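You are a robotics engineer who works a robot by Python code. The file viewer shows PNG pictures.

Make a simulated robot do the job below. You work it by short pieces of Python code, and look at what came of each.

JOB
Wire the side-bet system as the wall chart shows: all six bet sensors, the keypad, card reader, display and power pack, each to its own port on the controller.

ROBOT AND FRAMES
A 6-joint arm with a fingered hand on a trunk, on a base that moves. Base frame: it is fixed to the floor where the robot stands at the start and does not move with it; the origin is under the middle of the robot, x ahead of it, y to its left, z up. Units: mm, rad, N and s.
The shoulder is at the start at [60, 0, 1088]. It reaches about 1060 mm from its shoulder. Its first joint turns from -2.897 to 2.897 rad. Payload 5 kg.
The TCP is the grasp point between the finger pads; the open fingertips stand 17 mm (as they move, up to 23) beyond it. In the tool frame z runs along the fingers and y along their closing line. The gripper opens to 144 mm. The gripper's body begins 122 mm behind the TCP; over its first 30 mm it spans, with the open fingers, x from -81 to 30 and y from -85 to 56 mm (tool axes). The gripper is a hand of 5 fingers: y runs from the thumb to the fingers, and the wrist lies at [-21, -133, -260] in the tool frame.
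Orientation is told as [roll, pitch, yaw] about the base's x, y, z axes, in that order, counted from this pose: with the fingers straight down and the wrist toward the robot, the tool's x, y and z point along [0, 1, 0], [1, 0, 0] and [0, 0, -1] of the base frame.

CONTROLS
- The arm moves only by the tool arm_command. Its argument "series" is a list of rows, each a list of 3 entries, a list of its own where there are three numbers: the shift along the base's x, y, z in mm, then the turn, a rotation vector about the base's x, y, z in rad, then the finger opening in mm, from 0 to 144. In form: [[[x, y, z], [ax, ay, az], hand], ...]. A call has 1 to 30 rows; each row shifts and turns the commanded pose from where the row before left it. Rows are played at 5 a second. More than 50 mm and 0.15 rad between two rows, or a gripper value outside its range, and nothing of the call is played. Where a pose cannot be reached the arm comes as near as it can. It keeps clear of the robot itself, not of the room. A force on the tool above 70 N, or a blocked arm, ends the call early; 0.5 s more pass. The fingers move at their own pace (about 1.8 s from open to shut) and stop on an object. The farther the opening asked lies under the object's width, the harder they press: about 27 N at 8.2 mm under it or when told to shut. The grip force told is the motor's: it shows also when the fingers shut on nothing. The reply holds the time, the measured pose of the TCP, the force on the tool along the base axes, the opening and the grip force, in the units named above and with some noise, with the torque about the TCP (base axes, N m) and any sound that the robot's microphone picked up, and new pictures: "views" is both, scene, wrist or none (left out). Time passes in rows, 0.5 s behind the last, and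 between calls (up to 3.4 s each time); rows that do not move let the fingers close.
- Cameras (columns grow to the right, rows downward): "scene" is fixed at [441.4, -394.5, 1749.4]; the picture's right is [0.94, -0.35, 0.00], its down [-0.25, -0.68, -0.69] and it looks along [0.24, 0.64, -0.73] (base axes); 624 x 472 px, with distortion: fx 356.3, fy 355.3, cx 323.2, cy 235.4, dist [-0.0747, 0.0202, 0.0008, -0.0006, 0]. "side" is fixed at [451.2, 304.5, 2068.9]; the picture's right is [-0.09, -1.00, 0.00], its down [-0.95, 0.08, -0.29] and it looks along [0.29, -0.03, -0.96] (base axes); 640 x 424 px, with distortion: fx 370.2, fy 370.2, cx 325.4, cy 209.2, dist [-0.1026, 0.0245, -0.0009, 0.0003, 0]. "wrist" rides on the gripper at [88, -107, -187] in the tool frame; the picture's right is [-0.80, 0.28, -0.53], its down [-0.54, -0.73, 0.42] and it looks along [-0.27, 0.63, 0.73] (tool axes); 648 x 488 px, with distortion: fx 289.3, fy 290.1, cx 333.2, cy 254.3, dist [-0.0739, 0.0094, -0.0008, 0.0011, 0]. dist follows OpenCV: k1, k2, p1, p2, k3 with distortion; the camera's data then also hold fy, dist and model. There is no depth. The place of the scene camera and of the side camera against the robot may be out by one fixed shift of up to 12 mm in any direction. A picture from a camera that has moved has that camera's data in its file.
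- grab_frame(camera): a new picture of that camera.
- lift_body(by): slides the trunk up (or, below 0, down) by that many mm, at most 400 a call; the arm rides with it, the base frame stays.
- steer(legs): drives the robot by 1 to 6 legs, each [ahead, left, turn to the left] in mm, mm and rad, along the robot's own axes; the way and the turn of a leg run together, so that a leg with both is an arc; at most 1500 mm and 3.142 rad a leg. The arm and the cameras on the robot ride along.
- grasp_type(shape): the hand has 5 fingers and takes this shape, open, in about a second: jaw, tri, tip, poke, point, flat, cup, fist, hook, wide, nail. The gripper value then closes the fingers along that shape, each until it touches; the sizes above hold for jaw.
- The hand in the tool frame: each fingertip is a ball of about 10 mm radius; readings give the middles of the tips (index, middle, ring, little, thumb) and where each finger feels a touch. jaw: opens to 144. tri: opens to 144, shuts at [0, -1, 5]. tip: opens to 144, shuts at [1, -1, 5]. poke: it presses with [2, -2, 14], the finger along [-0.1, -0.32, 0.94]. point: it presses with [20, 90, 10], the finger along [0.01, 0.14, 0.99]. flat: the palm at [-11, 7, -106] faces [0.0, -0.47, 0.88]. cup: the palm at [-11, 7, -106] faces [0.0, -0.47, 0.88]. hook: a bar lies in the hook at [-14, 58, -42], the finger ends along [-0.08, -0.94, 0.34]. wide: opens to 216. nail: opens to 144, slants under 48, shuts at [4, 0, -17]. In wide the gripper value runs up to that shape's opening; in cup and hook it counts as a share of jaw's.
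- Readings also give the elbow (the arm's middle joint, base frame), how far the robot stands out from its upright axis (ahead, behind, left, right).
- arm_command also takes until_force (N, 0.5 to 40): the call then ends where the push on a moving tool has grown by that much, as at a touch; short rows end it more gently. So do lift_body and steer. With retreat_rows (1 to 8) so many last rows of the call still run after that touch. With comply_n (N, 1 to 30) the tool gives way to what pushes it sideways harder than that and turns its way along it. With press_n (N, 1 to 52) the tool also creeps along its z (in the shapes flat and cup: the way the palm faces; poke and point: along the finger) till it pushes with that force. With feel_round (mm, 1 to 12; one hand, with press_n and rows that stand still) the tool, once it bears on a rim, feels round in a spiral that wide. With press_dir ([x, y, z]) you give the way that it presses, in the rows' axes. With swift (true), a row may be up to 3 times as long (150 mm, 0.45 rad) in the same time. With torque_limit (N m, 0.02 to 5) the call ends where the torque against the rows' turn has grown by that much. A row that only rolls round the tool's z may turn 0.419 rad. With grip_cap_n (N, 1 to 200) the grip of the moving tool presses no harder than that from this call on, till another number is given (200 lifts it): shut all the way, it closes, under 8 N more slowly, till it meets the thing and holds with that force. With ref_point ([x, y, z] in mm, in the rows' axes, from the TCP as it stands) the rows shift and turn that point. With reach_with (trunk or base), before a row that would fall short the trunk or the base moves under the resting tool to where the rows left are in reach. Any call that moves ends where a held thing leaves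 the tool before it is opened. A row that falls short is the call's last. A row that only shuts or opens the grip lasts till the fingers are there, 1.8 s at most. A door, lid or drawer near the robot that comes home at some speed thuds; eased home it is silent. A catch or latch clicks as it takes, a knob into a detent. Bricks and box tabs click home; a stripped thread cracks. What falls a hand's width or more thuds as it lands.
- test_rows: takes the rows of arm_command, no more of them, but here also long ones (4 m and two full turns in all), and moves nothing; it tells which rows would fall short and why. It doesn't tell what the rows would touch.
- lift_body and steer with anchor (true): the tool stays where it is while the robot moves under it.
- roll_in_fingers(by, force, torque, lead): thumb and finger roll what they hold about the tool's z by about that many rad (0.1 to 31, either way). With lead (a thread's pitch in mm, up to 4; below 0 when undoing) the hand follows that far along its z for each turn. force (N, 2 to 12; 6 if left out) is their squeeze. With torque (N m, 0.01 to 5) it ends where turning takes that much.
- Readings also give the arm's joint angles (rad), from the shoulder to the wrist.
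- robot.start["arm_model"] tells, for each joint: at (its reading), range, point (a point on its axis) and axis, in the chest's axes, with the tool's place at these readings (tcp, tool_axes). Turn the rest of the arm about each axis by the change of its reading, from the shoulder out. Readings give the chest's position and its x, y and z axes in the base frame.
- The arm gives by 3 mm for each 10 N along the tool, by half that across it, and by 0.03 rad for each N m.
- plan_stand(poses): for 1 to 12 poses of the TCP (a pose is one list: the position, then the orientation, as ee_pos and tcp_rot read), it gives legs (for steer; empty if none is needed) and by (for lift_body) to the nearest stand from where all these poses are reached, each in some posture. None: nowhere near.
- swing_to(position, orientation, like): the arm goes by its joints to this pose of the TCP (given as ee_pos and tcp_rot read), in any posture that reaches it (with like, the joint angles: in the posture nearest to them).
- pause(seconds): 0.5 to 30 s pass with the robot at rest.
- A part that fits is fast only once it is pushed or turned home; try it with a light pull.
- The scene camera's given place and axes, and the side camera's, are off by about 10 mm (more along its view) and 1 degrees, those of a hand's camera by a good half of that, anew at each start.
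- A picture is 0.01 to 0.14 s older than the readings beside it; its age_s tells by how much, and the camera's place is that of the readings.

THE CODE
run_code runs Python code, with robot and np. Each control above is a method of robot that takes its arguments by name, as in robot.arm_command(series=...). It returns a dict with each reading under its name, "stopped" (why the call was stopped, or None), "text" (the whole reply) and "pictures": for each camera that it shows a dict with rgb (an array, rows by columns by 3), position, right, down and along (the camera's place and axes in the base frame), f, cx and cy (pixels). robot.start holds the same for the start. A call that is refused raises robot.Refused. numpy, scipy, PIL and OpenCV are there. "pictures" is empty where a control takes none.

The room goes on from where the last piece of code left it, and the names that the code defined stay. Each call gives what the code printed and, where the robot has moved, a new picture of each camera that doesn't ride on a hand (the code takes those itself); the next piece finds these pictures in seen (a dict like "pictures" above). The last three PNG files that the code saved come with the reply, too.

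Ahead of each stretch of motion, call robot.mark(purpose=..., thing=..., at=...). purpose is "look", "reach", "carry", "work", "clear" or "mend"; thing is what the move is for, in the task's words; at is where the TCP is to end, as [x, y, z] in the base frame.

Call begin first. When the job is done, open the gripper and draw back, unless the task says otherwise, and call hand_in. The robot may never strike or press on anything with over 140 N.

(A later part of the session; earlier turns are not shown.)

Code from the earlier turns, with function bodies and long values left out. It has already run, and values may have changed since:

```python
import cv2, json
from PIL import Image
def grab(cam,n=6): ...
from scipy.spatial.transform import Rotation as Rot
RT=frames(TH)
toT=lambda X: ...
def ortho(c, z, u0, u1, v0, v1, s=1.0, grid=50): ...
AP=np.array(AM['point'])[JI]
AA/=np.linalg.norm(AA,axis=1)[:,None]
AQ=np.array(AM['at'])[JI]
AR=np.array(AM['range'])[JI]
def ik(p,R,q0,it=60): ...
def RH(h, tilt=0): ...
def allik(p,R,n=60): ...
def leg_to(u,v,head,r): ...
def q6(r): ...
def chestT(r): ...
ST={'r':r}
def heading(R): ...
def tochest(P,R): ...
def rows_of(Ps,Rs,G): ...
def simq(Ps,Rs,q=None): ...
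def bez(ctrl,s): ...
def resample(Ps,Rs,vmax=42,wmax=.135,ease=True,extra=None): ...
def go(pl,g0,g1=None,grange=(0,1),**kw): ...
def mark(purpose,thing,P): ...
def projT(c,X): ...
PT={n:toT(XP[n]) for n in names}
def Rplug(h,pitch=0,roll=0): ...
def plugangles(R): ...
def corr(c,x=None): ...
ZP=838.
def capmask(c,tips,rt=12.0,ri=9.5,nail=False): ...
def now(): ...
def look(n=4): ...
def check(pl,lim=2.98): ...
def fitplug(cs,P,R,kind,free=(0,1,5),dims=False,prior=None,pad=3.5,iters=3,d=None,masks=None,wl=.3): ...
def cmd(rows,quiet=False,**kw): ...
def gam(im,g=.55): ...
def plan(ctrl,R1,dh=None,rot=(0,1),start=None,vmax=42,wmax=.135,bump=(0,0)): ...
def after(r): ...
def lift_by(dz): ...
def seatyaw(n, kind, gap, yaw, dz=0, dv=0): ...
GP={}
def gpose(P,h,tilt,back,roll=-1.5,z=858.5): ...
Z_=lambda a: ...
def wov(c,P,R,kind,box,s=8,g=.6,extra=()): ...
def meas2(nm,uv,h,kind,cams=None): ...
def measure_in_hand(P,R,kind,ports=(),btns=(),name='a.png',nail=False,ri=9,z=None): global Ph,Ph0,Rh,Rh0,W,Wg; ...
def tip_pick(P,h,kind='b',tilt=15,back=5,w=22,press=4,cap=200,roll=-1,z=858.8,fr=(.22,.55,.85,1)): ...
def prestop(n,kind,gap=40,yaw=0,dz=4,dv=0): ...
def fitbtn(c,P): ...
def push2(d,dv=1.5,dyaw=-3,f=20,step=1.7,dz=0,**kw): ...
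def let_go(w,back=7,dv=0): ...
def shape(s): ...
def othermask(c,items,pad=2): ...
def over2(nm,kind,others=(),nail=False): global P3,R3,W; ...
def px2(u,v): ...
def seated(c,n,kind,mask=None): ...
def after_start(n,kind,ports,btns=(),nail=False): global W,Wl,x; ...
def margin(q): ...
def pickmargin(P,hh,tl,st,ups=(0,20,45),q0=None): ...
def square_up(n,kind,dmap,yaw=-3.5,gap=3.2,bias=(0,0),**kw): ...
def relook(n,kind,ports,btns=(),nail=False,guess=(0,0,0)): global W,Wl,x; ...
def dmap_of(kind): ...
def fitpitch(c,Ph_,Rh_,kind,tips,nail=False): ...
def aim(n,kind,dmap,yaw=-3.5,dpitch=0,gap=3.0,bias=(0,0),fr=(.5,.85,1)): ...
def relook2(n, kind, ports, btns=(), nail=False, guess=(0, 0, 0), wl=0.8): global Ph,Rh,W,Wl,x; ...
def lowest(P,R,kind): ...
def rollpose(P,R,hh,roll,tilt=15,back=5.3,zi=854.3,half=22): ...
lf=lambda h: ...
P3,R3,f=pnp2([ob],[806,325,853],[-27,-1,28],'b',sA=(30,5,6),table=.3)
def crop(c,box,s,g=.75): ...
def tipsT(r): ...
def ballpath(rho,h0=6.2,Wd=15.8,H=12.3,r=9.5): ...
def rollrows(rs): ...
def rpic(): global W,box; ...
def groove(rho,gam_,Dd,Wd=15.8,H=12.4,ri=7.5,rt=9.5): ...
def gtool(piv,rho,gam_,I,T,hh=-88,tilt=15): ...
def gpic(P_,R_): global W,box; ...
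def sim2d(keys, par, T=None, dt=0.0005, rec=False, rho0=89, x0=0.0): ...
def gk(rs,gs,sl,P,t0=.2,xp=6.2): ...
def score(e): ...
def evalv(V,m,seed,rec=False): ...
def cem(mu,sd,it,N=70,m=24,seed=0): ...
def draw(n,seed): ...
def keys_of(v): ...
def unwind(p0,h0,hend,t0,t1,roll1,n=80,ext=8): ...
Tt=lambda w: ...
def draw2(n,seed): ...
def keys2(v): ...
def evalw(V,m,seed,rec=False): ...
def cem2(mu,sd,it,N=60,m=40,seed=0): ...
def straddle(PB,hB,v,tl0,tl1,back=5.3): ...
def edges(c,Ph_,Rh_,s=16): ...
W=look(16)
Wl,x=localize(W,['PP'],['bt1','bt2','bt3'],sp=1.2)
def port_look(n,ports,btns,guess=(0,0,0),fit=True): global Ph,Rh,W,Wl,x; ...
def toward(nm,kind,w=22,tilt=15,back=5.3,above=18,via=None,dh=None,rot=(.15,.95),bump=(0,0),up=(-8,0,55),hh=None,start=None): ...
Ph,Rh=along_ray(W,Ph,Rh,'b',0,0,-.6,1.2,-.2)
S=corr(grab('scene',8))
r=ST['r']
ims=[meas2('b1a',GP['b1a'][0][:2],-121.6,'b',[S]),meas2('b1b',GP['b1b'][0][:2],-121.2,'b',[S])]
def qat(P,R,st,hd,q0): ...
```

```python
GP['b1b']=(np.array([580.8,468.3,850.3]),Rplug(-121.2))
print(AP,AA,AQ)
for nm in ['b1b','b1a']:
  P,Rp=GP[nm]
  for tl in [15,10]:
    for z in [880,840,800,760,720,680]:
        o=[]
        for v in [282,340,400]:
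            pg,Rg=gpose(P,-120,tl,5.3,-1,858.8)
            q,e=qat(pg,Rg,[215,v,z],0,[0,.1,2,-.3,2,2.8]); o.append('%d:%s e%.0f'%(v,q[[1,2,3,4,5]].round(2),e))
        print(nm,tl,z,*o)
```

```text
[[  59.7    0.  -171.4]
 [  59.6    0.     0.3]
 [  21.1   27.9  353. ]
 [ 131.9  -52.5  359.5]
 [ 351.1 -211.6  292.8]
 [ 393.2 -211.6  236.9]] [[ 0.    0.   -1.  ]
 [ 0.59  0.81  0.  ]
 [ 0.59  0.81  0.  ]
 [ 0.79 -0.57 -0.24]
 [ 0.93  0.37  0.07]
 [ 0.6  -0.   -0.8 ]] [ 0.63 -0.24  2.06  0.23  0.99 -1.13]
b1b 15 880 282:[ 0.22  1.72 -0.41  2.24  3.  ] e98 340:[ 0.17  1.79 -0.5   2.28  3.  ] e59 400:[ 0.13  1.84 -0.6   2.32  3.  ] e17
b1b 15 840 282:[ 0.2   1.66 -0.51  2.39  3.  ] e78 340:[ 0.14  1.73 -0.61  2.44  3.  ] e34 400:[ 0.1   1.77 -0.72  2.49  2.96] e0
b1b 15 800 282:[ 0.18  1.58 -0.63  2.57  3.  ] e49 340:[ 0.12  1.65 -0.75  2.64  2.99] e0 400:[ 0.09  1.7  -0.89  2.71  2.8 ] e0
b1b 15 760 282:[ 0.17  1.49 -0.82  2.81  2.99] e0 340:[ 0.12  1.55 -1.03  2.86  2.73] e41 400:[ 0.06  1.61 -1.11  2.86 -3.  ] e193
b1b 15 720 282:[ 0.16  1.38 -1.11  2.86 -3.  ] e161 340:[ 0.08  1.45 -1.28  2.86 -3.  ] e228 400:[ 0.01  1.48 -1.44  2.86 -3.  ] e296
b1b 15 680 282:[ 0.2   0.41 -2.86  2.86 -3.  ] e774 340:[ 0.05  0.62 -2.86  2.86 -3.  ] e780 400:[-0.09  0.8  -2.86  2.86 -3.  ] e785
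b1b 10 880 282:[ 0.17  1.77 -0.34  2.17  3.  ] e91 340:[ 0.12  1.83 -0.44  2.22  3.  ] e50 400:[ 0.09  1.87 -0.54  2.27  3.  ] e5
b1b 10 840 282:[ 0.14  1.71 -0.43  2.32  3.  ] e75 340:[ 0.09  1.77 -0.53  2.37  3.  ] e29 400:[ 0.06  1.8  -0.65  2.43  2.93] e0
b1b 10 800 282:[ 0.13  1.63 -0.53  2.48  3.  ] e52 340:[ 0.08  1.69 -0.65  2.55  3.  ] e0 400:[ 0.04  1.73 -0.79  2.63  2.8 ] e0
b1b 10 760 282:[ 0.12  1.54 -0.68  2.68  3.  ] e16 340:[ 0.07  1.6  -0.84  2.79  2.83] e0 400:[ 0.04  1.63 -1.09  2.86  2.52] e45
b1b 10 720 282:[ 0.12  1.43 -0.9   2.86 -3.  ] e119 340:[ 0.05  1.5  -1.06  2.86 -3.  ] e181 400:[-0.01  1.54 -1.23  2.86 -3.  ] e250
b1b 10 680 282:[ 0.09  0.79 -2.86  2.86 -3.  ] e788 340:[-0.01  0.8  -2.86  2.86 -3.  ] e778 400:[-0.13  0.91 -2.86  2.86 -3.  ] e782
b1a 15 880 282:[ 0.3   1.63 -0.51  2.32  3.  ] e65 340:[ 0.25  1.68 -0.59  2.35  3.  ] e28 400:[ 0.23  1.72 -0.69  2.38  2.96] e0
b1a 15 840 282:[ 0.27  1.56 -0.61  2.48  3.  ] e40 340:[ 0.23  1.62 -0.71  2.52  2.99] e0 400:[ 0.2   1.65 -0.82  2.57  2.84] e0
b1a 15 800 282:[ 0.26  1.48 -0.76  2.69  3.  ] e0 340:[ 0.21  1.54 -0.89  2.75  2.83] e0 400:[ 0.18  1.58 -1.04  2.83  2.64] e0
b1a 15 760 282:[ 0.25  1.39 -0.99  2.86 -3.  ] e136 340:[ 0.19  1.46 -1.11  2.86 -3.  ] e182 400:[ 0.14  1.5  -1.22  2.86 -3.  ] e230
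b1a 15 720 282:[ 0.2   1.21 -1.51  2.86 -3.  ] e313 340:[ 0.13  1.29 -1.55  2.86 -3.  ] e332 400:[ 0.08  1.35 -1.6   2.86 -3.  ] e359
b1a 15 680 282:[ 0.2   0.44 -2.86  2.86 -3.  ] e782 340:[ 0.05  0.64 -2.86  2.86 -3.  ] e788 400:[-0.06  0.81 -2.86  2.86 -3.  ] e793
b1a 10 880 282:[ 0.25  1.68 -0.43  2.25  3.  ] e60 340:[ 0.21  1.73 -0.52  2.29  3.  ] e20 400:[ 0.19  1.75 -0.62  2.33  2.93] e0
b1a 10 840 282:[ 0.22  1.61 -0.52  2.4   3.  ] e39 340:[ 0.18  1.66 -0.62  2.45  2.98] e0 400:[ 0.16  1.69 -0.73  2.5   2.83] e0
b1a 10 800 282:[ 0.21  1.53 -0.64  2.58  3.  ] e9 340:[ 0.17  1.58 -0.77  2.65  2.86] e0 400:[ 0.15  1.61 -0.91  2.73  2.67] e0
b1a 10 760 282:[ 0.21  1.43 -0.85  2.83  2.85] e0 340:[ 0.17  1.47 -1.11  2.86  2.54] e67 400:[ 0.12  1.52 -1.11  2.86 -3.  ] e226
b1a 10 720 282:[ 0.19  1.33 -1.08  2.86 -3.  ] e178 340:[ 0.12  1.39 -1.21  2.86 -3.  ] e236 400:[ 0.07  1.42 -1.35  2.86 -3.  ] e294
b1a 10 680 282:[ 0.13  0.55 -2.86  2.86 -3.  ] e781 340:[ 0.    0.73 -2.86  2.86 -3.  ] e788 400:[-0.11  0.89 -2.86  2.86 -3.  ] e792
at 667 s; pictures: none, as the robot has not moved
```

```python
P=np.array([619.9,444,850.3])
for tl in [15,12]:
  for ro in [-7,-4,-1,2,5]:
    o=[]
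    for z in [830,810,795,780]:
        pg,Rg=gpose(P,-122,tl,5.3,ro,858.8); s=''
        for dz in (0,18):
            q,e=qat(pg+[0,0,dz],Rg,[215.3,282.4,z],0,[0,.2,1.5,-.7,2.5,2.8]); s+=' %.2f/%.2f%s'%(q[4],q[5],'' if e<.3 else '(e%d)'%e)
        o.append('%d:%s'%(z,s))
    print(tl,ro,*o,sep=' | ')
for v in [330,360,400]:
    o=[]
    for z in [870,850,830,810]:
        pg,Rg=gpose(P,-122,15,5.3,-1,858.8); s=''
        for dz in (0,18):
            q,e=qat(pg+[0,0,dz],Rg,[215.3,v,z],0,[0,.2,1.5,-.7,2.5,2.8]); s+=' %.2f/%.2f%s'%(q[4],q[5],'' if e<.3 else '(e%d)'%e)
        o.append('%d:%s'%(z,s))
    print(v,*o,sep=' | ')
print(robot.start['arm_model'])
```

```text
15 | -7 | 830: 2.63/3.00(e9) 2.73/2.96 | 810: 2.75/2.95 2.86/2.84(e9) | 795: 2.86/2.87 2.86/-3.00(e135) | 780: 2.86/-3.00(e132) 2.86/-3.00(e159)
15 | -4 | 830: 2.57/3.00(e27) 2.66/3.00(e9) | 810: 2.67/3.00(e6) 2.79/2.94 | 795: 2.77/2.96 2.86/2.83(e26) | 780: 2.86/2.86(e11) 2.86/-3.00(e136)
15 | -1 | 830: 2.51/3.00(e43) 2.59/3.00(e27) | 810: 2.60/3.00(e25) 2.71/3.00(e4) | 795: 2.69/3.00(e8) 2.81/2.94 | 780: 2.79/2.96 2.86/2.76(e61)
15 | 2 | 830: 2.45/3.00(e60) 2.53/3.00(e45) | 810: 2.54/3.00(e43) 2.64/3.00(e24) | 795: 2.62/3.00(e28) 2.73/3.00(e4) | 780: 2.71/3.00(e9) 2.85/2.92
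15 | 5 | 830: 2.40/3.00(e75) 2.48/3.00(e61) | 810: 2.49/3.00(e60) 2.57/3.00(e43) | 795: 2.56/3.00(e46) 2.66/3.00(e25) | 780: 2.64/3.00(e29) 2.76/3.00(e3)
12 | -7 | 830: 2.57/3.00(e11) 2.67/2.98 | 810: 2.68/2.97 2.79/2.89 | 795: 2.77/2.91 2.86/2.78(e25) | 780: 2.86/2.81(e11) 2.86/-3.00(e145)
12 | -4 | 830: 2.51/3.00(e28) 2.60/3.00(e13) | 810: 2.61/3.00(e11) 2.71/2.97 | 795: 2.69/2.99 2.81/2.90 | 780: 2.79/2.92 2.86/2.75(e47)
12 | -1 | 830: 2.45/3.00(e45) 2.53/3.00(e31) | 810: 2.54/3.00(e29) 2.63/3.00(e12) | 795: 2.62/3.00(e15) 2.72/2.98 | 780: 2.70/3.00 2.83/2.90
12 | 2 | 830: 2.40/3.00(e61) 2.47/3.00(e48) | 810: 2.48/3.00(e46) 2.57/3.00(e31) | 795: 2.55/3.00(e34) 2.65/3.00(e15) | 780: 2.63/3.00(e18) 2.74/2.98
12 | 5 | 830: 2.34/3.00(e76) 2.42/3.00(e64) | 810: 2.43/3.00(e63) 2.51/3.00(e48) | 795: 2.49/3.00(e51) 2.58/3.00(e34) | 780: 2.57/3.00(e37) 2.67/3.00(e16)
330 | 870: 2.37/3.00(e38) 2.45/3.00(e25) | 850: 2.45/3.00(e24) 2.54/3.00(e9) | 830: 2.55/3.00(e7) 2.64/2.96 | 810: 2.65/2.96 2.77/2.87
360 | 870: 2.39/3.00(e17) 2.47/3.00(e3) | 850: 2.48/3.00(e2) 2.56/2.95 | 830: 2.57/2.95 2.67/2.88 | 810: 2.68/2.87 2.81/2.77
400 | 870: 2.42/2.97 2.50/2.92 | 850: 2.51/2.91 2.60/2.85 | 830: 2.61/2.84 2.72/2.76 | 810: 2.73/2.75 2.86/2.62(e6)
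{'at': [0.62779, -0.244, 0.0, 2.0567, 0.22951, 0.98576, -1.1294], 'range': [[-2.86234, 2.86234], [-1.46608, 2.05949], [0.0, 0.0], [0.03491, 2.56563], [-2.86234, 2.86234], [-2.86234, 2.86234], [-3.00197, 3.00197]], 'point': [[59.7, 0.0, -171.4], [59.6, 0.0, 0.3], [38.9, 15.0, 103.2], [21.1, 27.9, 353.0], [131.9, -52.5, 359.5], [351.1, -211.6, 292.8], [393.2, -211.6, 236.9]], 'axis': [[0.0003, 0.0, -1.0], [0.5874, 0.8093, 0.0002], [0.0, 0.0, 0.0], [0.5874, 0.8093, 0.0002], [0.7858, -0.5703, -0.2393], [0.9265, 0.3694, 0.0718], [0.6019, -0.0003, -0.7986]], 'slides': [False, False, False, False, False, False, False], 'tcp': [484.4, -190.4, 32.6], 'tool_axes': [[0.0005, 1.0, -0.0001], [1.0, -0.0005, 0.0001], [0.0001, -0.0001, -1.0]]}
at 667 s; pictures: none, as the robot has not moved
```

```python
st1=np.array([215.3,425,860.])
pg,Rg=gpose(P,-122,15,5.3,-1,858.8)
for dz in (0,18,30):
    print(dz,[np.round(x,2) for x in qat(pg+[0,0,dz],Rg,st1,0,[0,.2,1.5,-.7,2.5,2.8])])
print('C',[np.round(x,2) for x in qat(PT['C']+[-15,0,8],RH(-5,15),st1,0,[.2,.25,1.8,-1.1,1.1,1.7])])
# arm move now, so that the base's step and the trunk's sinking bring the hand above the plug
p,R=now(); ch=toT(ST['r']['chest position']); shift=st1-ch; print(shift)
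pa=pg+[0,0,26]-shift
p1=p+[-6,0,0]
pl=plan([p1+[-35,0,50],pa+[60,0,10],pa],Rg,dh=-122-heading(R),rot=(.15,1),start=(p1,R),wmax=.145); check(pl); print(np.c_[pl[0].round(0),[round(heading(x)) for x in pl[1]]])
print(robot.test_rows(series=rows_of(np.vstack([p,pl[0]]),np.concatenate([[R],pl[1]]),[21]*(len(pl[0])+1)))['text'])
im=crop(S,(150,215,300,400),5,.6); 
for u_,v_ in [(530,645)]:
    for z_ in (0,100,200,400,800):
        m=projT(S,np.array([u_,v_,z_])); cv2.circle(im,(int((m[0]-150+.5)*5),int((m[1]-215+.5)*5)),3,(0,255,0),-1)
for a in np.radians(np.arange(0,360,10)):
    m=projT(S,np.array([215+319*np.cos(a),425+319*np.sin(a),200])); cv2.circle(im,(int((m[0]-150+.5)*5),int((m[1]-215+.5)*5)),2,(255,0,255),-1)
    m=projT(S,np.array([215+319*np.cos(a),282+319*np.sin(a),200])); cv2.circle(im,(int((m[0]-150+.5)*5),int((m[1]-215+.5)*5)),2,(255,255,0),-1)
Image.fromarray(im).save('a.png')
```

```text
0 [array([-0.05,  0.21,  1.7 , -0.77,  2.48,  2.88]), np.float64(0.0)]
18 [array([-0.05,  0.2 ,  1.66, -0.83,  2.57,  2.82]), np.float64(0.0)]
30 [array([-0.05,  0.19,  1.64, -0.88,  2.63,  2.77]), np.float64(0.0)]
C [array([ 0.42,  0.31,  1.48, -0.96,  1.15,  1.27]), np.float64(0.01)]
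[  0.01 142.62 -97.3 ]
rows 17 maxerr 0.0 max dq 0.16 qmax [-0.05  0.34  1.81 -0.87  2.79  2.79] qmin [-0.32  0.19  1.47 -1.33  1.48  1.88] end [-0.05  0.19  1.65 -0.87  2.61  2.79]
[[ 851.  271.  887.   -6.]
 [ 840.  271.  899.   -6.]
 [ 815.  275.  920.   -8.]
 [ 796.  279.  932.  -16.]
 [ 782.  282.  940.  -24.]
 [ 769.  285.  947.  -32.]
 [ 757.  287.  952.  -41.]
 [ 746.  290.  957.  -49.]
 [ 735.  292.  961.  -57.]
 [ 724.  294.  965.  -65.]
 [ 713.  296.  969.  -73.]
 [ 702.  298.  972.  -81.]
 [ 691.  300.  976.  -89.]
 [ 679.  302.  978.  -98.]
 [ 666.  304.  981. -106.]
 [ 651.  306.  983. -114.]
 [ 636.  308.  983. -120.]
 [ 622.  308.  982. -122.]]
every row is in reach
fingertips at the last pose, as now bent (base frame): [[456.0, 512.0, 976.0], [481.0, 544.0, 1059.0], [488.0, 569.0, 1063.0], [494.0, 586.0, 1065.0], [487.0, 509.0, 977.0]]
at 667 s; pictures: scene, side, a.png
```

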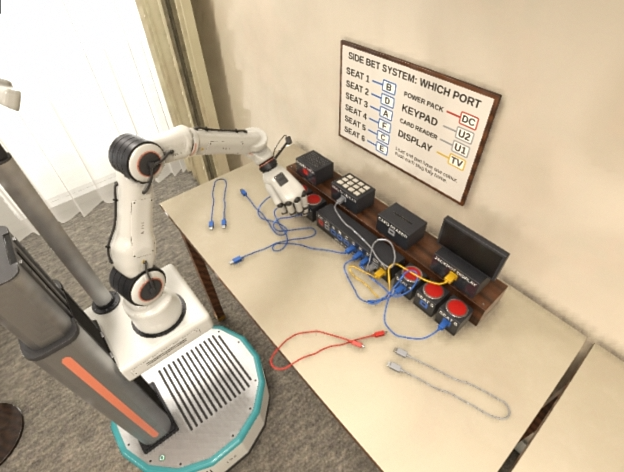

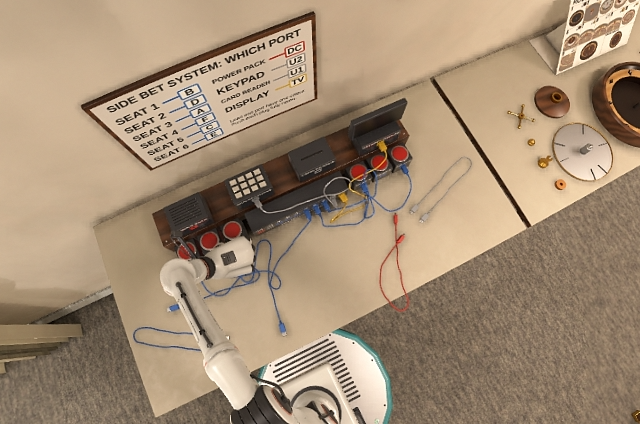

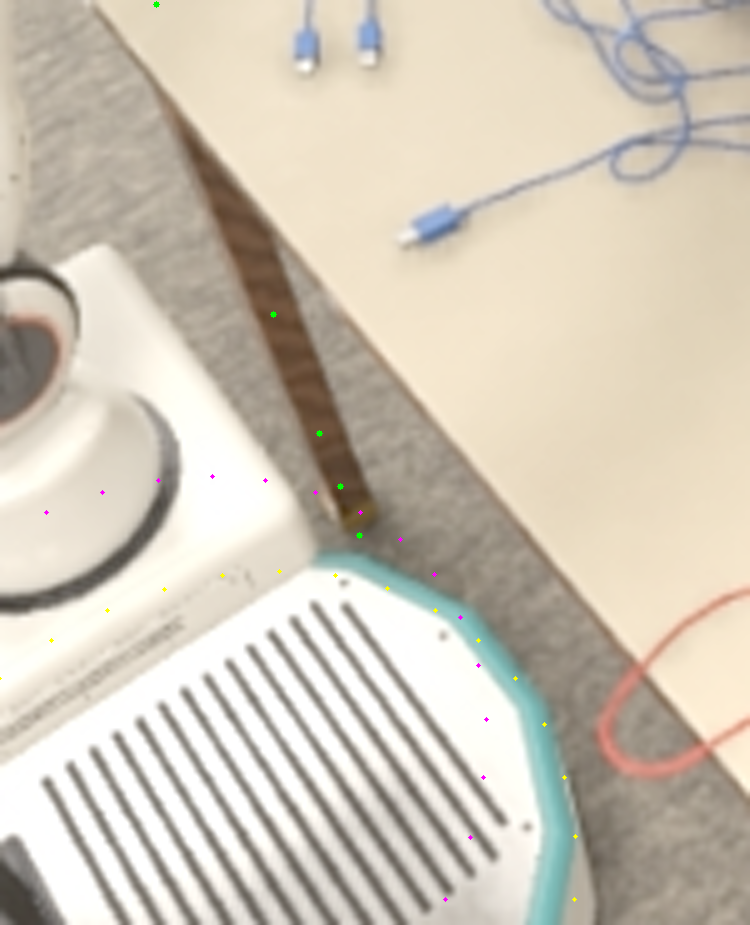

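```python
let_go(21,back=6)
p,R=now()
pl=plan([p+[-35,0,50],pa+[60,0,10],pa],Rg,dh=-122-heading(R),rot=(.15,1),wmax=.145)
if check(pl):
    mark('reach','blue lead plug for port C',pg); r=go(pl,21)
    r=robot.steer(legs=[leg_to(215.3,425,ST['r']['robot x, y, heading'][2],ST['r'])]); after(r); print(toT(r['chest position']),r['robot x, y, heading'])
    if not r['stopped']:
        dz=885-now()[0][2]; print(dz); r=lift_by(float(dz)); print(toT(r['chest position']))
        GP['b1a']=(P.copy(),Rplug(-122)); over2('b1a','b',[('b1b','b')])
```

```text
t 668.0 stop None | tcp [851.1  270.81 886.61] h -5.91 z-axis [14.7  -2.57] | [1.5, 0.0, -0.2] [0.01, 0.0, 0.04] 17.6 0.1 q [-0.26  0.28  1.76 -1.18  1.46  1.92]
    ["joints allow a turn about the tool's z of: [2.094, -1.571]"]
rows 17 maxerr 0.0 max dq 0.16 qmax [-0.05  0.34  1.81 -0.87  2.78  2.78] qmin [-0.32  0.18  1.47 -1.33  1.46  1.88] end [-0.05  0.19  1.65 -0.87  2.61  2.78]
t 671.8 stop None | tcp [622.53 308.7  982.48] h -122.06 z-axis [ -8.8  -12.14] | [-0.5, 0.3, 0.9] [0.0, 0.01, 0.0] 21.6 0.1 q [-0.06  0.19  1.65 -0.88  2.62  2.79]
    ["joints allow a turn about the tool's z of: [0.175, -0.175]"]
t 673.4 stop None | tcp [621.1  453.27 983.03] h -122.02 z-axis [ -8.73 -12.18] | [-0.3, -0.5, 0.8] [-0.03, 0.01, -0.01] 21.6 0.0 q [-0.06  0.19  1.65 -0.87  2.61  2.79]
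[215.53 425.51 957.7 ] [44.5, 474.2, 0.363]
-98.03461382653973
t 675.2 stop None | tcp [620.74 453.29 884.91] h -122.02 z-axis [ -8.75 -12.17] | [-0.9, -0.2, 0.2] [-0.01, -0.01, -0.02] 21.6 0.0 q [-0.06  0.19  1.66 -0.87  2.61  2.79]
[214.75 427.09 860.4 ]
over [621.61 445.41 849.96] [-121.51   -0.      0.  ] 0.88
at 675 s; pictures: scene, side, c.png, a.png
```

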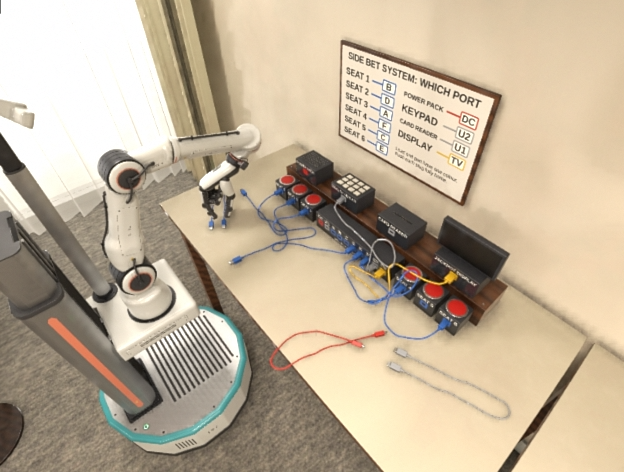

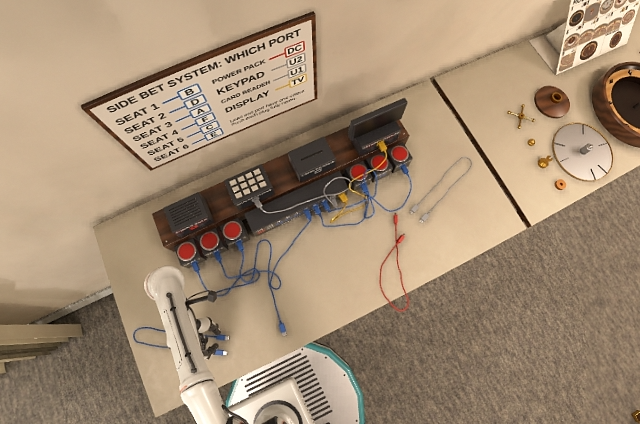

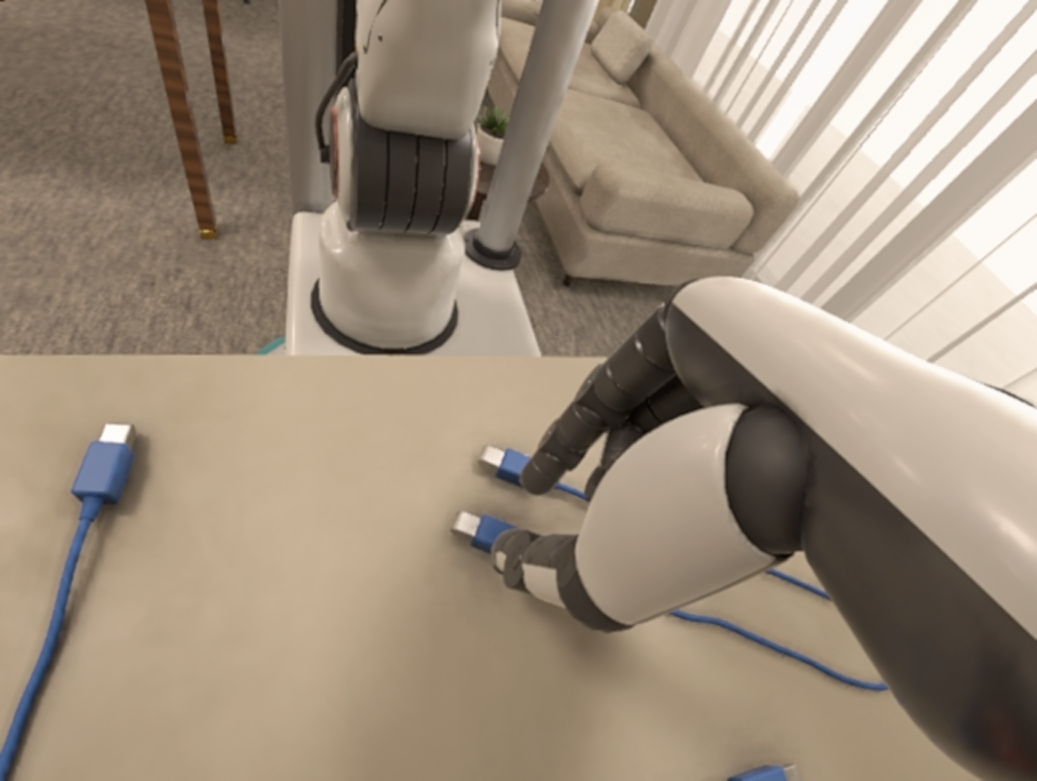

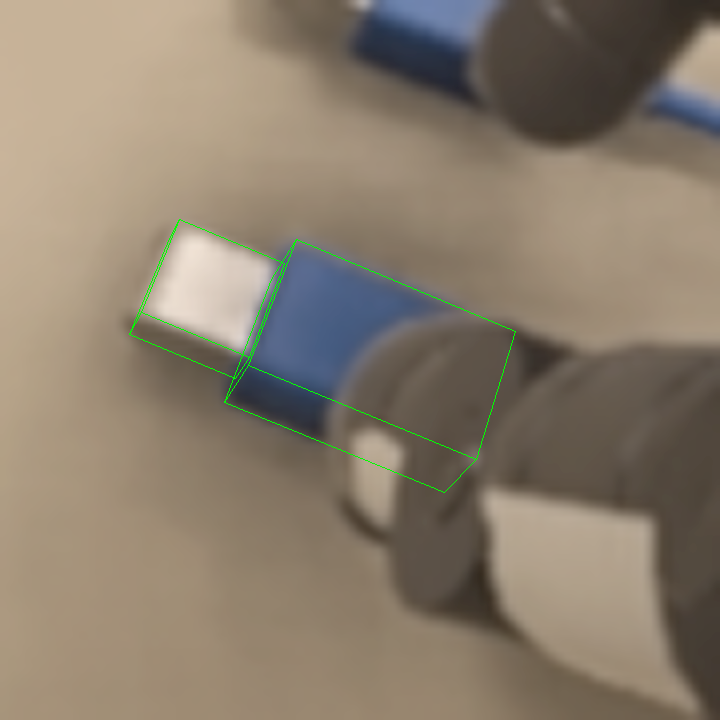

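```python
hP=plugangles(R3)[0]; pg,Rg=gpose(P3,hP,15,5.3,-1,858.8); print(pg,ik(*tochest(pg,Rg),q6(ST['r'])))
mark('reach','blue lead plug for port C',pg)
r=tip_pick(P3,hP,back=5.3,w=21,fr=(.2,.48,.75,.92,1))
measure_in_hand(P3,R3,'b')
print(ST['r']['touch'],ST['r']['grip_force'],ST['r']['gripper_width'])
print({k:[int(x) for x in v] for k,v in edges(W,Ph,Rh).items()})
```

```text
[624.06 452.5  858.8 ] (array([-0.06,  0.21,  1.69, -0.78,  2.48,  2.87]), np.float64(0.02727141126476677))
t 676.8 stop None | tcp [624.08 453.06 858.74] h -121.52 z-axis [ -8.56 -12.11] | [0.2, 0.7, 1.0] [-0.02, -0.04, -0.01] 21.7 0.0 q [-0.06  0.21  1.69 -0.77  2.48  2.87]
    ['touch: [-, -, -, -, [-7.7, -24.0, 17.0]]', "joints allow a turn about the tool's z of: [0.0, -3.142]"]
t 678.5 stop None | tcp [623.92 453.33 857.55] h -121.55 z-axis [ -8.51 -12.08] | [-0.3, -0.4, 3.1] [-0.01, -0.01, -0.01] 10.7 18.1 q [-0.06  0.21  1.69 -0.77  2.48  2.87]
    ['mean force: [0.66, -0.23, 2.56]', 'touch: [[1.5, 7.9, 5.1], -, -, -, [-0.4, -8.6, 5.2]]', "joints allow a turn about the tool's z of: [0.0, -3.142]"]
[1.6, 15.0, 5.9] [-0.8, -15.5, 3.7] [-0.4 -0.3  3.1] true [623.83 453.72 858.29] read [623.47 454.22 858.  ]
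plug [619.64 447.35 849.96] [-116.79   -0.      0.  ] 1.15 Ph [ 5.22  0.08 10.  ] yaw in hand 4.8
[[1.5, 7.9, 5.1], None, None, None, [-0.4, -8.6, 5.2]] 18.1 10.7
{'front': [252, 258, 264, 276, 276, 279, 277, 276], 'left': [196, 193, 193], 'right': [519, 519, 519, 520]}
at 678 s; pictures: scene, side, a.png
```

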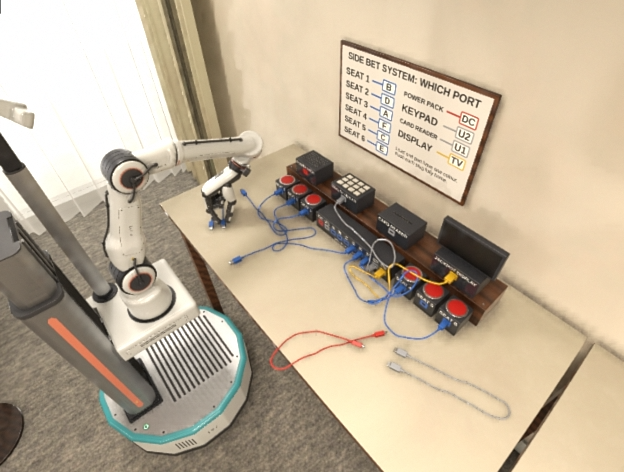

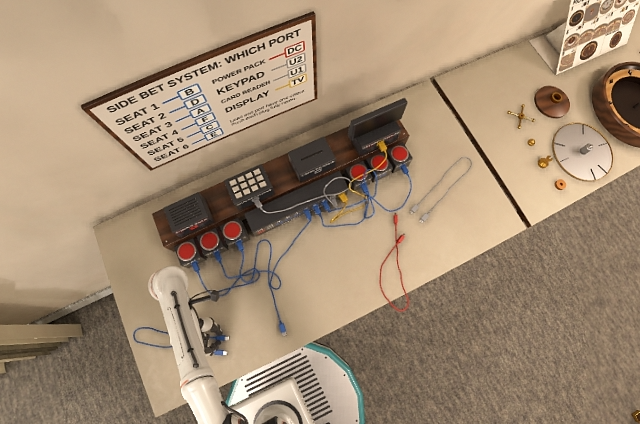

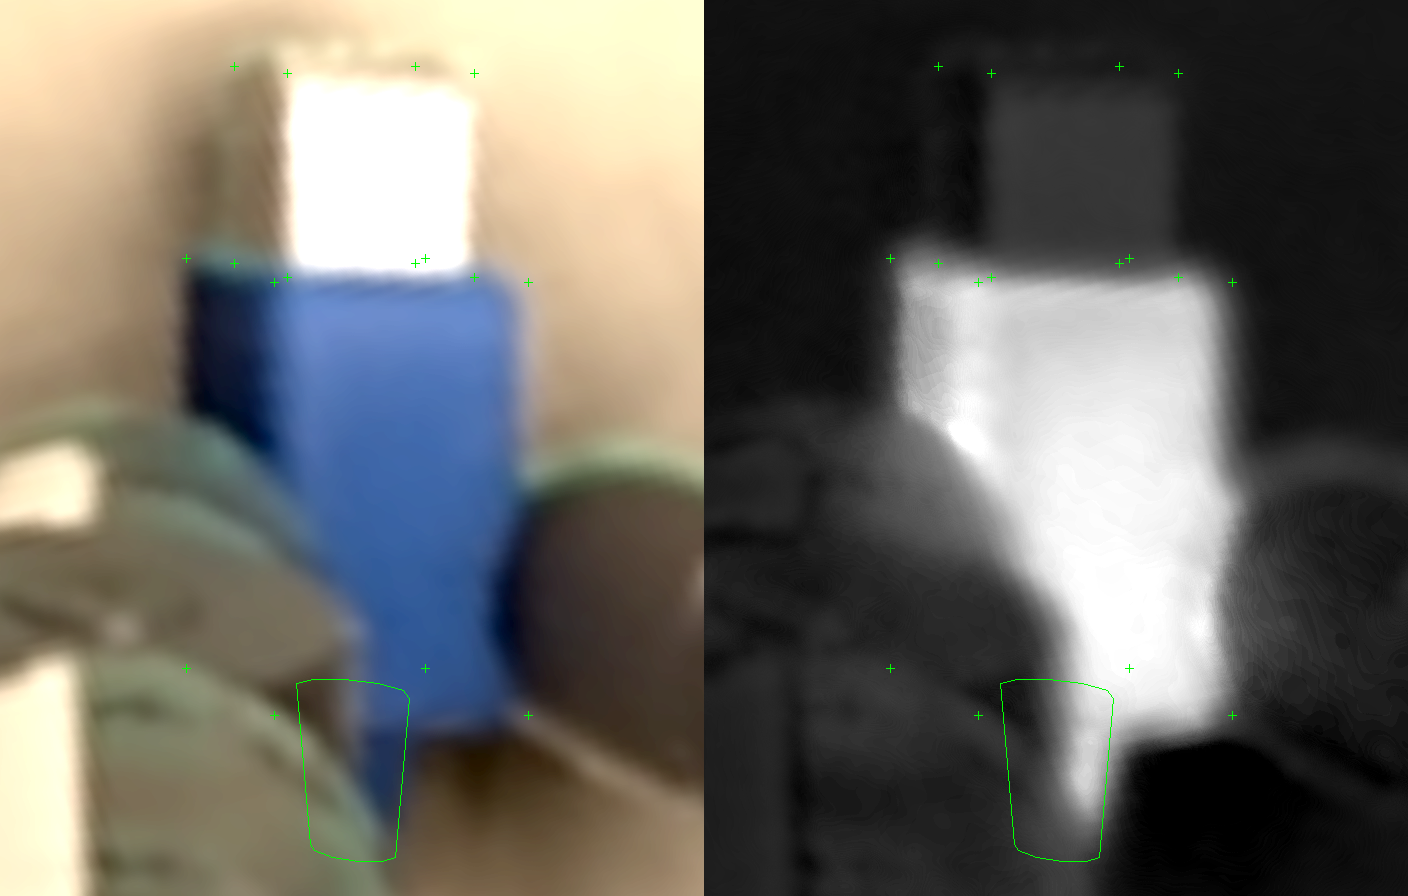

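```python
pt,Rt=prestop('C','b',gap=11,yaw=-2,dz=.5,dv=1); p,R=now(); print(pt,heading(Rt))
def plan3(ctrl,R1,hs,start=None,vmax=42,wmax=.135,bump=(0,0)):
    # heading given as (s, share of the turn) knots
    from scipy.interpolate import PchipInterpolator
    p0,Ra=start if start is not None else now(); s=np.linspace(0,1,161); Ps=bez([p0]+list(ctrl),s)
    hs=np.array(hs,float); H=PchipInterpolator(hs[:,0],hs[:,1])(s); dh=hs[-1,1]-hs[0,1]; f=(H-H[0])/dh
    rv=Rot.from_matrix((Z_(dh)@Ra).T@R1).as_rotvec()
    Rs=[Z_(dh*x)@Ra@Rot.from_rotvec(rv*x).as_matrix()@Rot.from_rotvec(np.radians([bump[0],bump[1],0])*np.sin(np.pi*x)).as_matrix() for x in f]
    return resample(Ps,Rs,vmax,wmax)
ctrl=[p+[3,-5,35],np.array([720,390,905.]),np.array([720,250,905.]),np.array([715,90,910.]),pt+[-60,4,15],pt+[-25,0,1],pt]
pl=plan3(ctrl,Rt,[(0,heading(R)),(.04,heading(R)+1),(.28,-80),(.5,-66),(.86,heading(Rt)-1),(1,heading(Rt))])
check(pl); Q_,_=simq(pl[0],pl[1])
print(np.c_[pl[0].round(0),[round(heading(x)) for x in pl[1]],Q_[:,4:].round(2)])
```

```text
[827.36  59.23 887.26] -6.786133659236932
rows 20 maxerr 0.0 max dq 0.18 qmax [ 0.44  0.29  1.69 -0.77  2.75  2.87] qmin [-0.1   0.15  1.47 -1.41  1.14  1.33] end [ 0.43  0.25  1.57 -0.99  1.15  1.33]
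[[ 624.    453.    858.   -122.      2.48    2.87]
 [ 630.    448.    870.   -120.      2.56    2.78]
 [ 640.    437.    878.   -114.      2.65    2.61]
 [ 650.    425.    884.   -106.      2.72    2.43]
 [ 659.    411.    888.    -99.      2.75    2.27]
 [ 668.    394.    891.    -91.      2.74    2.15]
 [ 678.    371.    895.    -84.      2.68    2.05]
 [ 692.    335.    899.    -78.      2.59    1.97]
 [ 703.    296.    901.    -74.      2.52    1.91]
 [ 712.    257.    903.    -72.      2.44    1.86]
 [ 722.    217.    904.    -68.      2.35    1.81]
 [ 731.    178.    904.    -62.      2.21    1.77]
 [ 739.    151.    903.    -55.      2.05    1.73]
 [ 746.    131.    902.    -48.      1.9     1.69]
 [ 752.    115.    901.    -40.      1.75    1.65]
 [ 759.    101.    900.    -33.      1.61    1.6 ]
 [ 767.     90.    899.    -25.      1.46    1.54]
 [ 776.     79.    897.    -18.      1.32    1.46]
 [ 789.     69.    894.    -10.      1.19    1.37]
 [ 813.     60.    889.     -7.      1.14    1.33]
 [ 827.     59.    887.     -7.      1.15    1.33]]
at 678 s; pictures: none, as the robot has not moved
```

```python
mark('carry','blue lead plug to port C',pt)
rowsC=rows_of(pl[0],pl[1],[0]*len(pl[0]))
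r=cmd(rowsC[:10]); print(r['fingertips'][0],r['fingertips'][4])
S=corr(grab('scene',6)); D=corr(grab('side',6))
Image.fromarray(np.vstack([gam(ortho(c,ZP+5,470,900,-100,740,1.3),.8) for c in (S,D)])).save('a.png')
```

```text
t 681.1 stop None | tcp [721.7  217.32 903.75] h -68.08 z-axis [  4.62 -14.03] | [-0.4, 0.4, -0.4] [-0.03, -0.06, 0.01] 8.8 12.3 q [ 0.14  0.29  1.48 -1.4   2.35  1.81]
    ['touch: [[2.1, 9.4, 5.8], -, -, -, [1.1, -7.4, 4.9]]', "joints allow a turn about the tool's z of: [1.396, -2.269]"]
[2.8, 14.7, 5.9] [1.2, -15.1, 4.0]
at 684 s; pictures: scene, side, a.png
```

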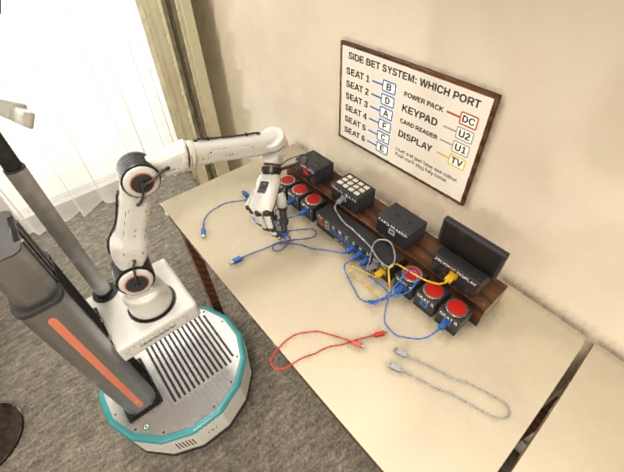

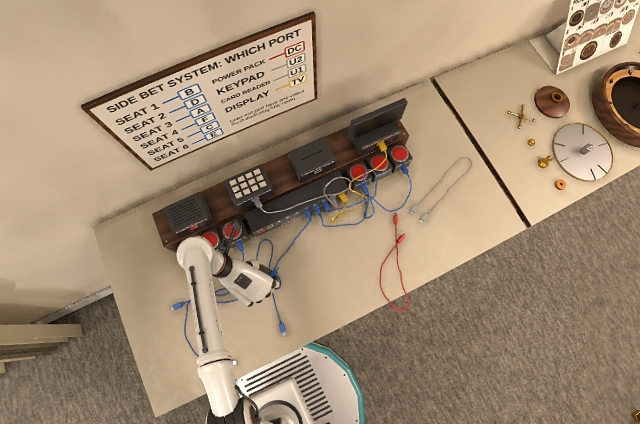

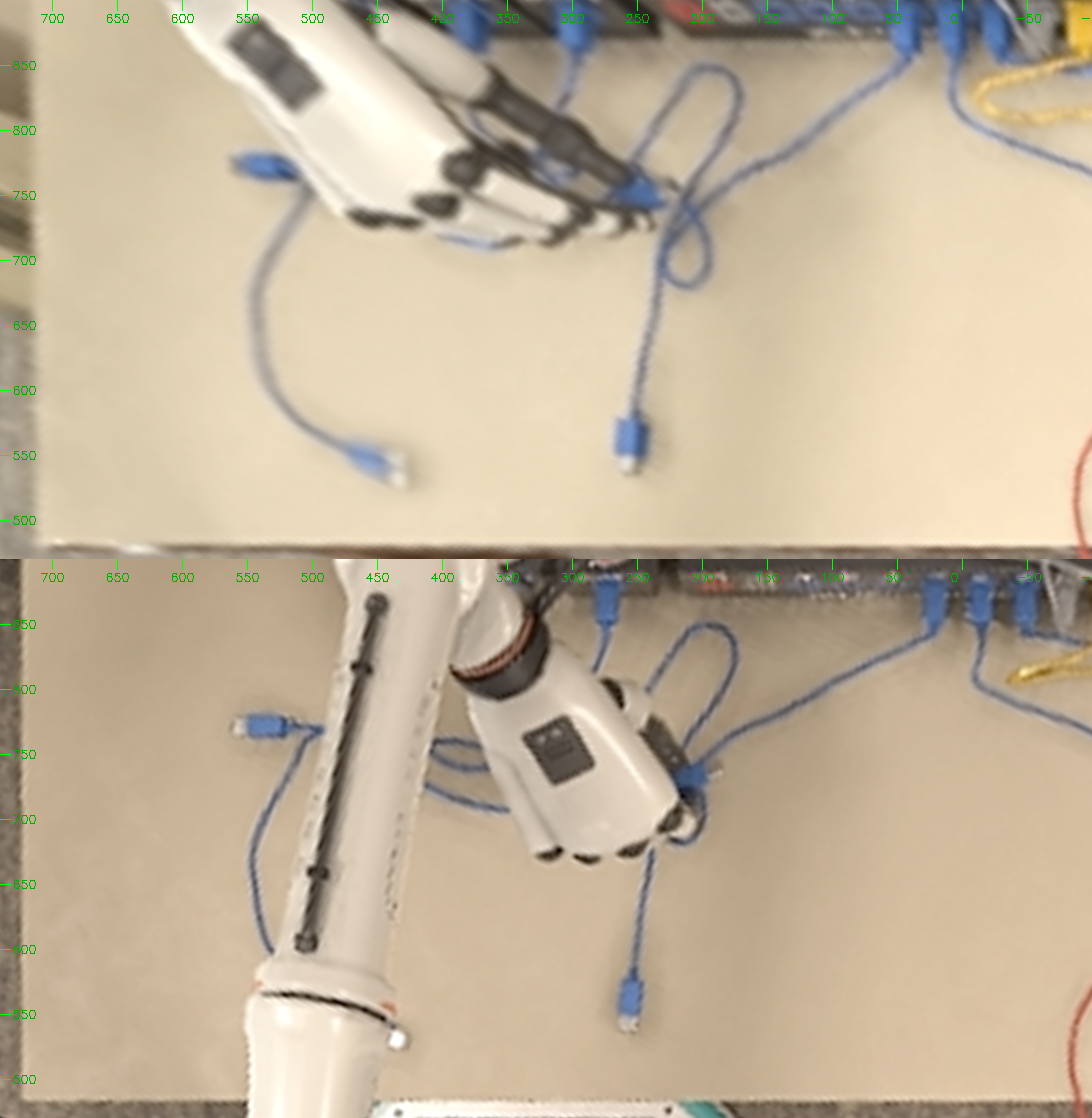

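```python
r=cmd(rowsC[10:])
port_look('C',['CR','KP'] if False else ['KP'],['bt3'],fit=False) if False else None
W=look(10); Image.fromarray(cv2.resize(gam(W['rgb'],.8),None,fx=1.6,fy=1.6,interpolation=cv2.INTER_CUBIC)).save('c.png')
print(r['fingertips'][0],r['fingertips'][4])
S=corr(grab('scene',6)); D=corr(grab('side',6))
Image.fromarray(np.vstack([gam(ortho(c,ZP+5,470,900,-100,740,1.3),.8) for c in (S,D)])).save('b.png')
```

```text
t 686.1 stop None | tcp [827.52  58.88 886.95] h -6.78 z-axis [14.43 -2.64] | [0.3, -0.3, -0.1] [-0.01, 0.01, 0.0] 10.0 11.6 q [ 0.43  0.25  1.57 -1.    1.16  1.32]
    ['touch: [[0.5, 8.5, 5.5], -, -, -, [0.9, -8.0, 4.8]]', "joints allow a turn about the tool's z of: [1.396, -0.698]"]
[2.4, 15.6, 5.6] [1.5, -16.1, 3.9]
at 689 s; pictures: scene, side, c.png, b.png
```

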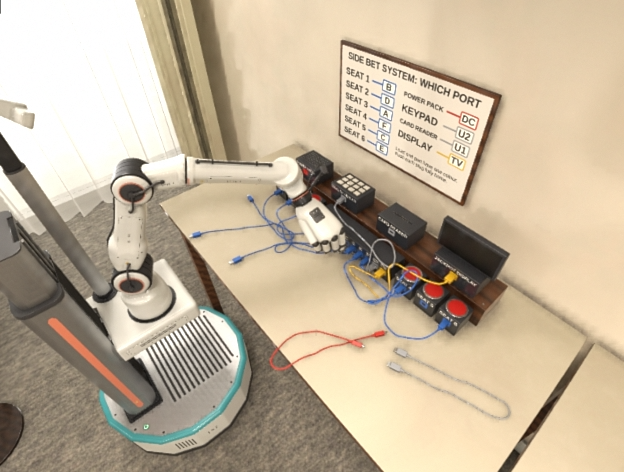

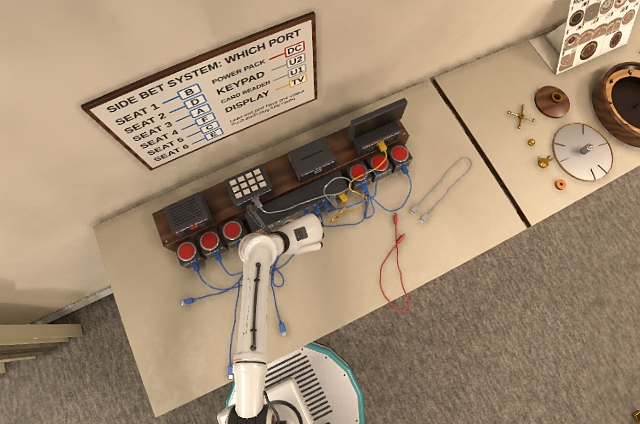

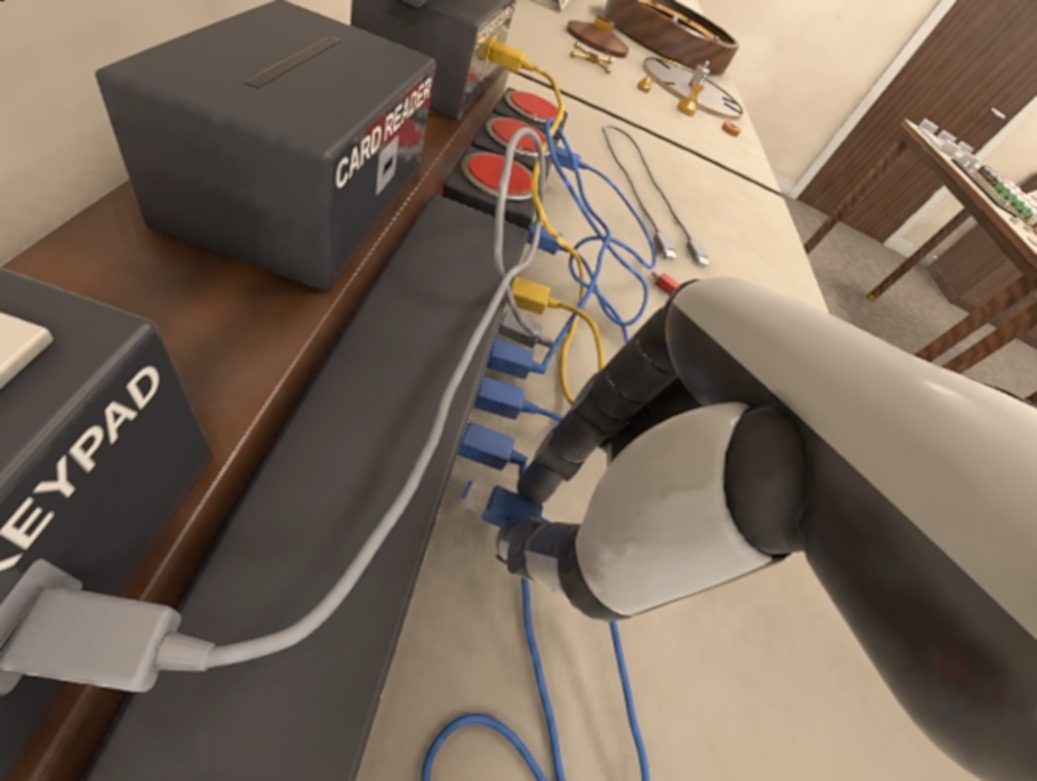

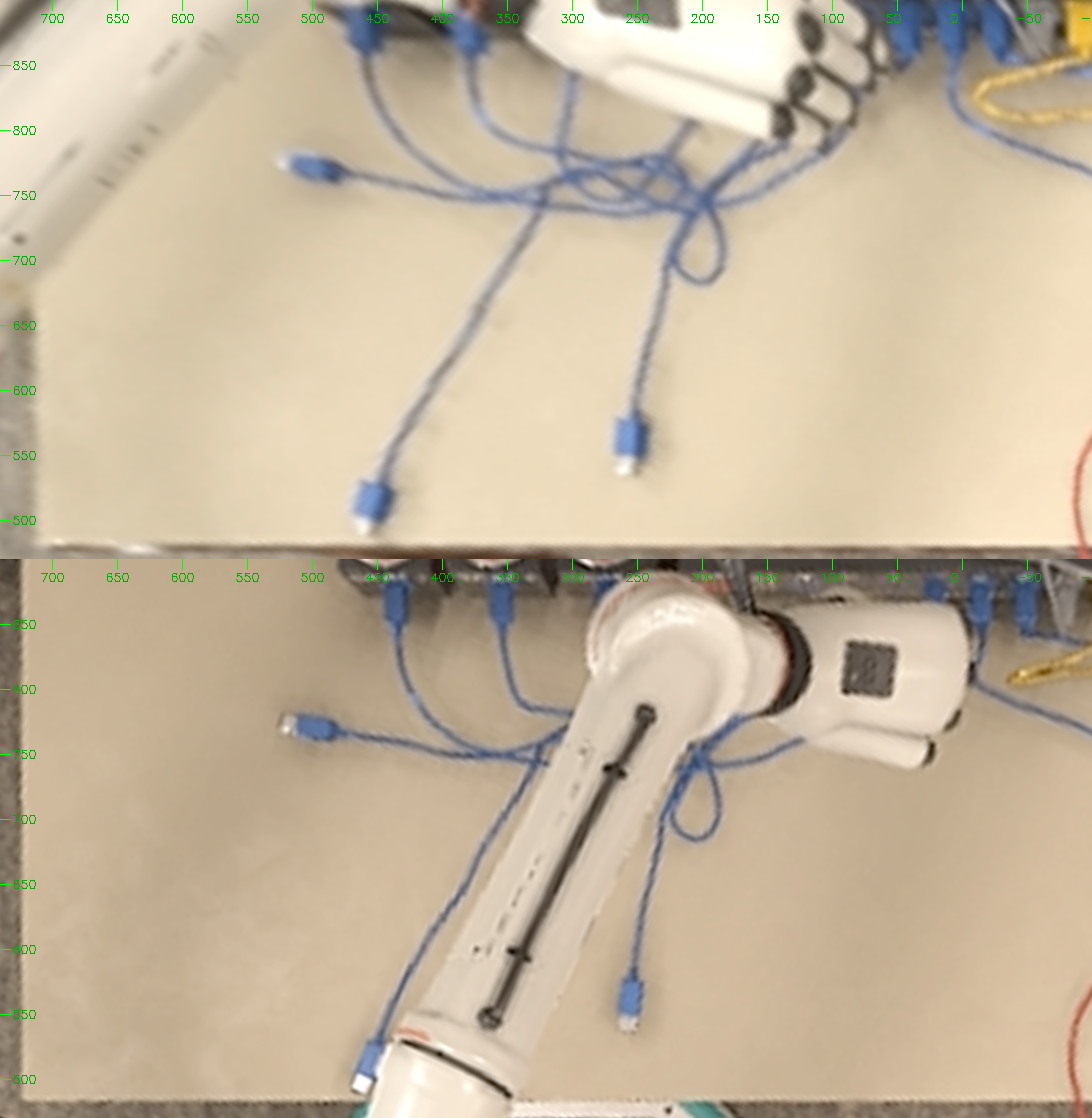

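```python
port_look('C',['CR'],[])
Image.fromarray(np.hstack([wov(Wl,seatyaw('D','b',-12.5,0),Rplug(0),'b',(270,225,350,345),7),wov(Wl,seatyaw('E','b',-12.5,0),Rplug(0),'b',(270,225,350,345),7)])).save('c.png')
for n_ in 'DE':
    P_,R_,d_,e_=fitplug(Wl,seatyaw(n_,'b',-12.5,0),Rplug(0),'b',iters=2,masks=[capmask(Wl,ST['r']['fingertips'])]); print(n_,(P_-seatyaw(n_,'b',-12.5,0)).round(2),plugangles(R_).round(1),e_)
```

```text
loc [-0.73 -0.68  0.79 -0.03 -0.13 -0.15] {'CR': [0.1, -0.1]}
refit [0.76 0.73 0.  ] [-3.9 -0.   0. ] 2.0
Ph [ 5.89 -0.72 10.17] tip-port [-10.92  -1.41   0.65] [-6.  -0.1 -0. ] hand -6.8 [2.4, 15.6, 5.6] [1.5, -16.1, 3.9] dmap [-0.73 -0.68  0.79]
{'front': [267, 266, 270, 279, 281, 281, 281, 285], 'left': [193, 195, 197], 'right': [518, 514, 508, 507]} 11.6 [[0.5, 8.5, 5.5], None, None, None, [0.9, -8.0, 4.8]]
D [-1.46  1.18  0.  ] [ 0.4 -0.   0. ] 1.201200380140078
E [-1.89 -0.86  0.  ] [ 3.6 -0.   0. ] 1.061151427607437
at 689 s; pictures: a.png, c.png
```

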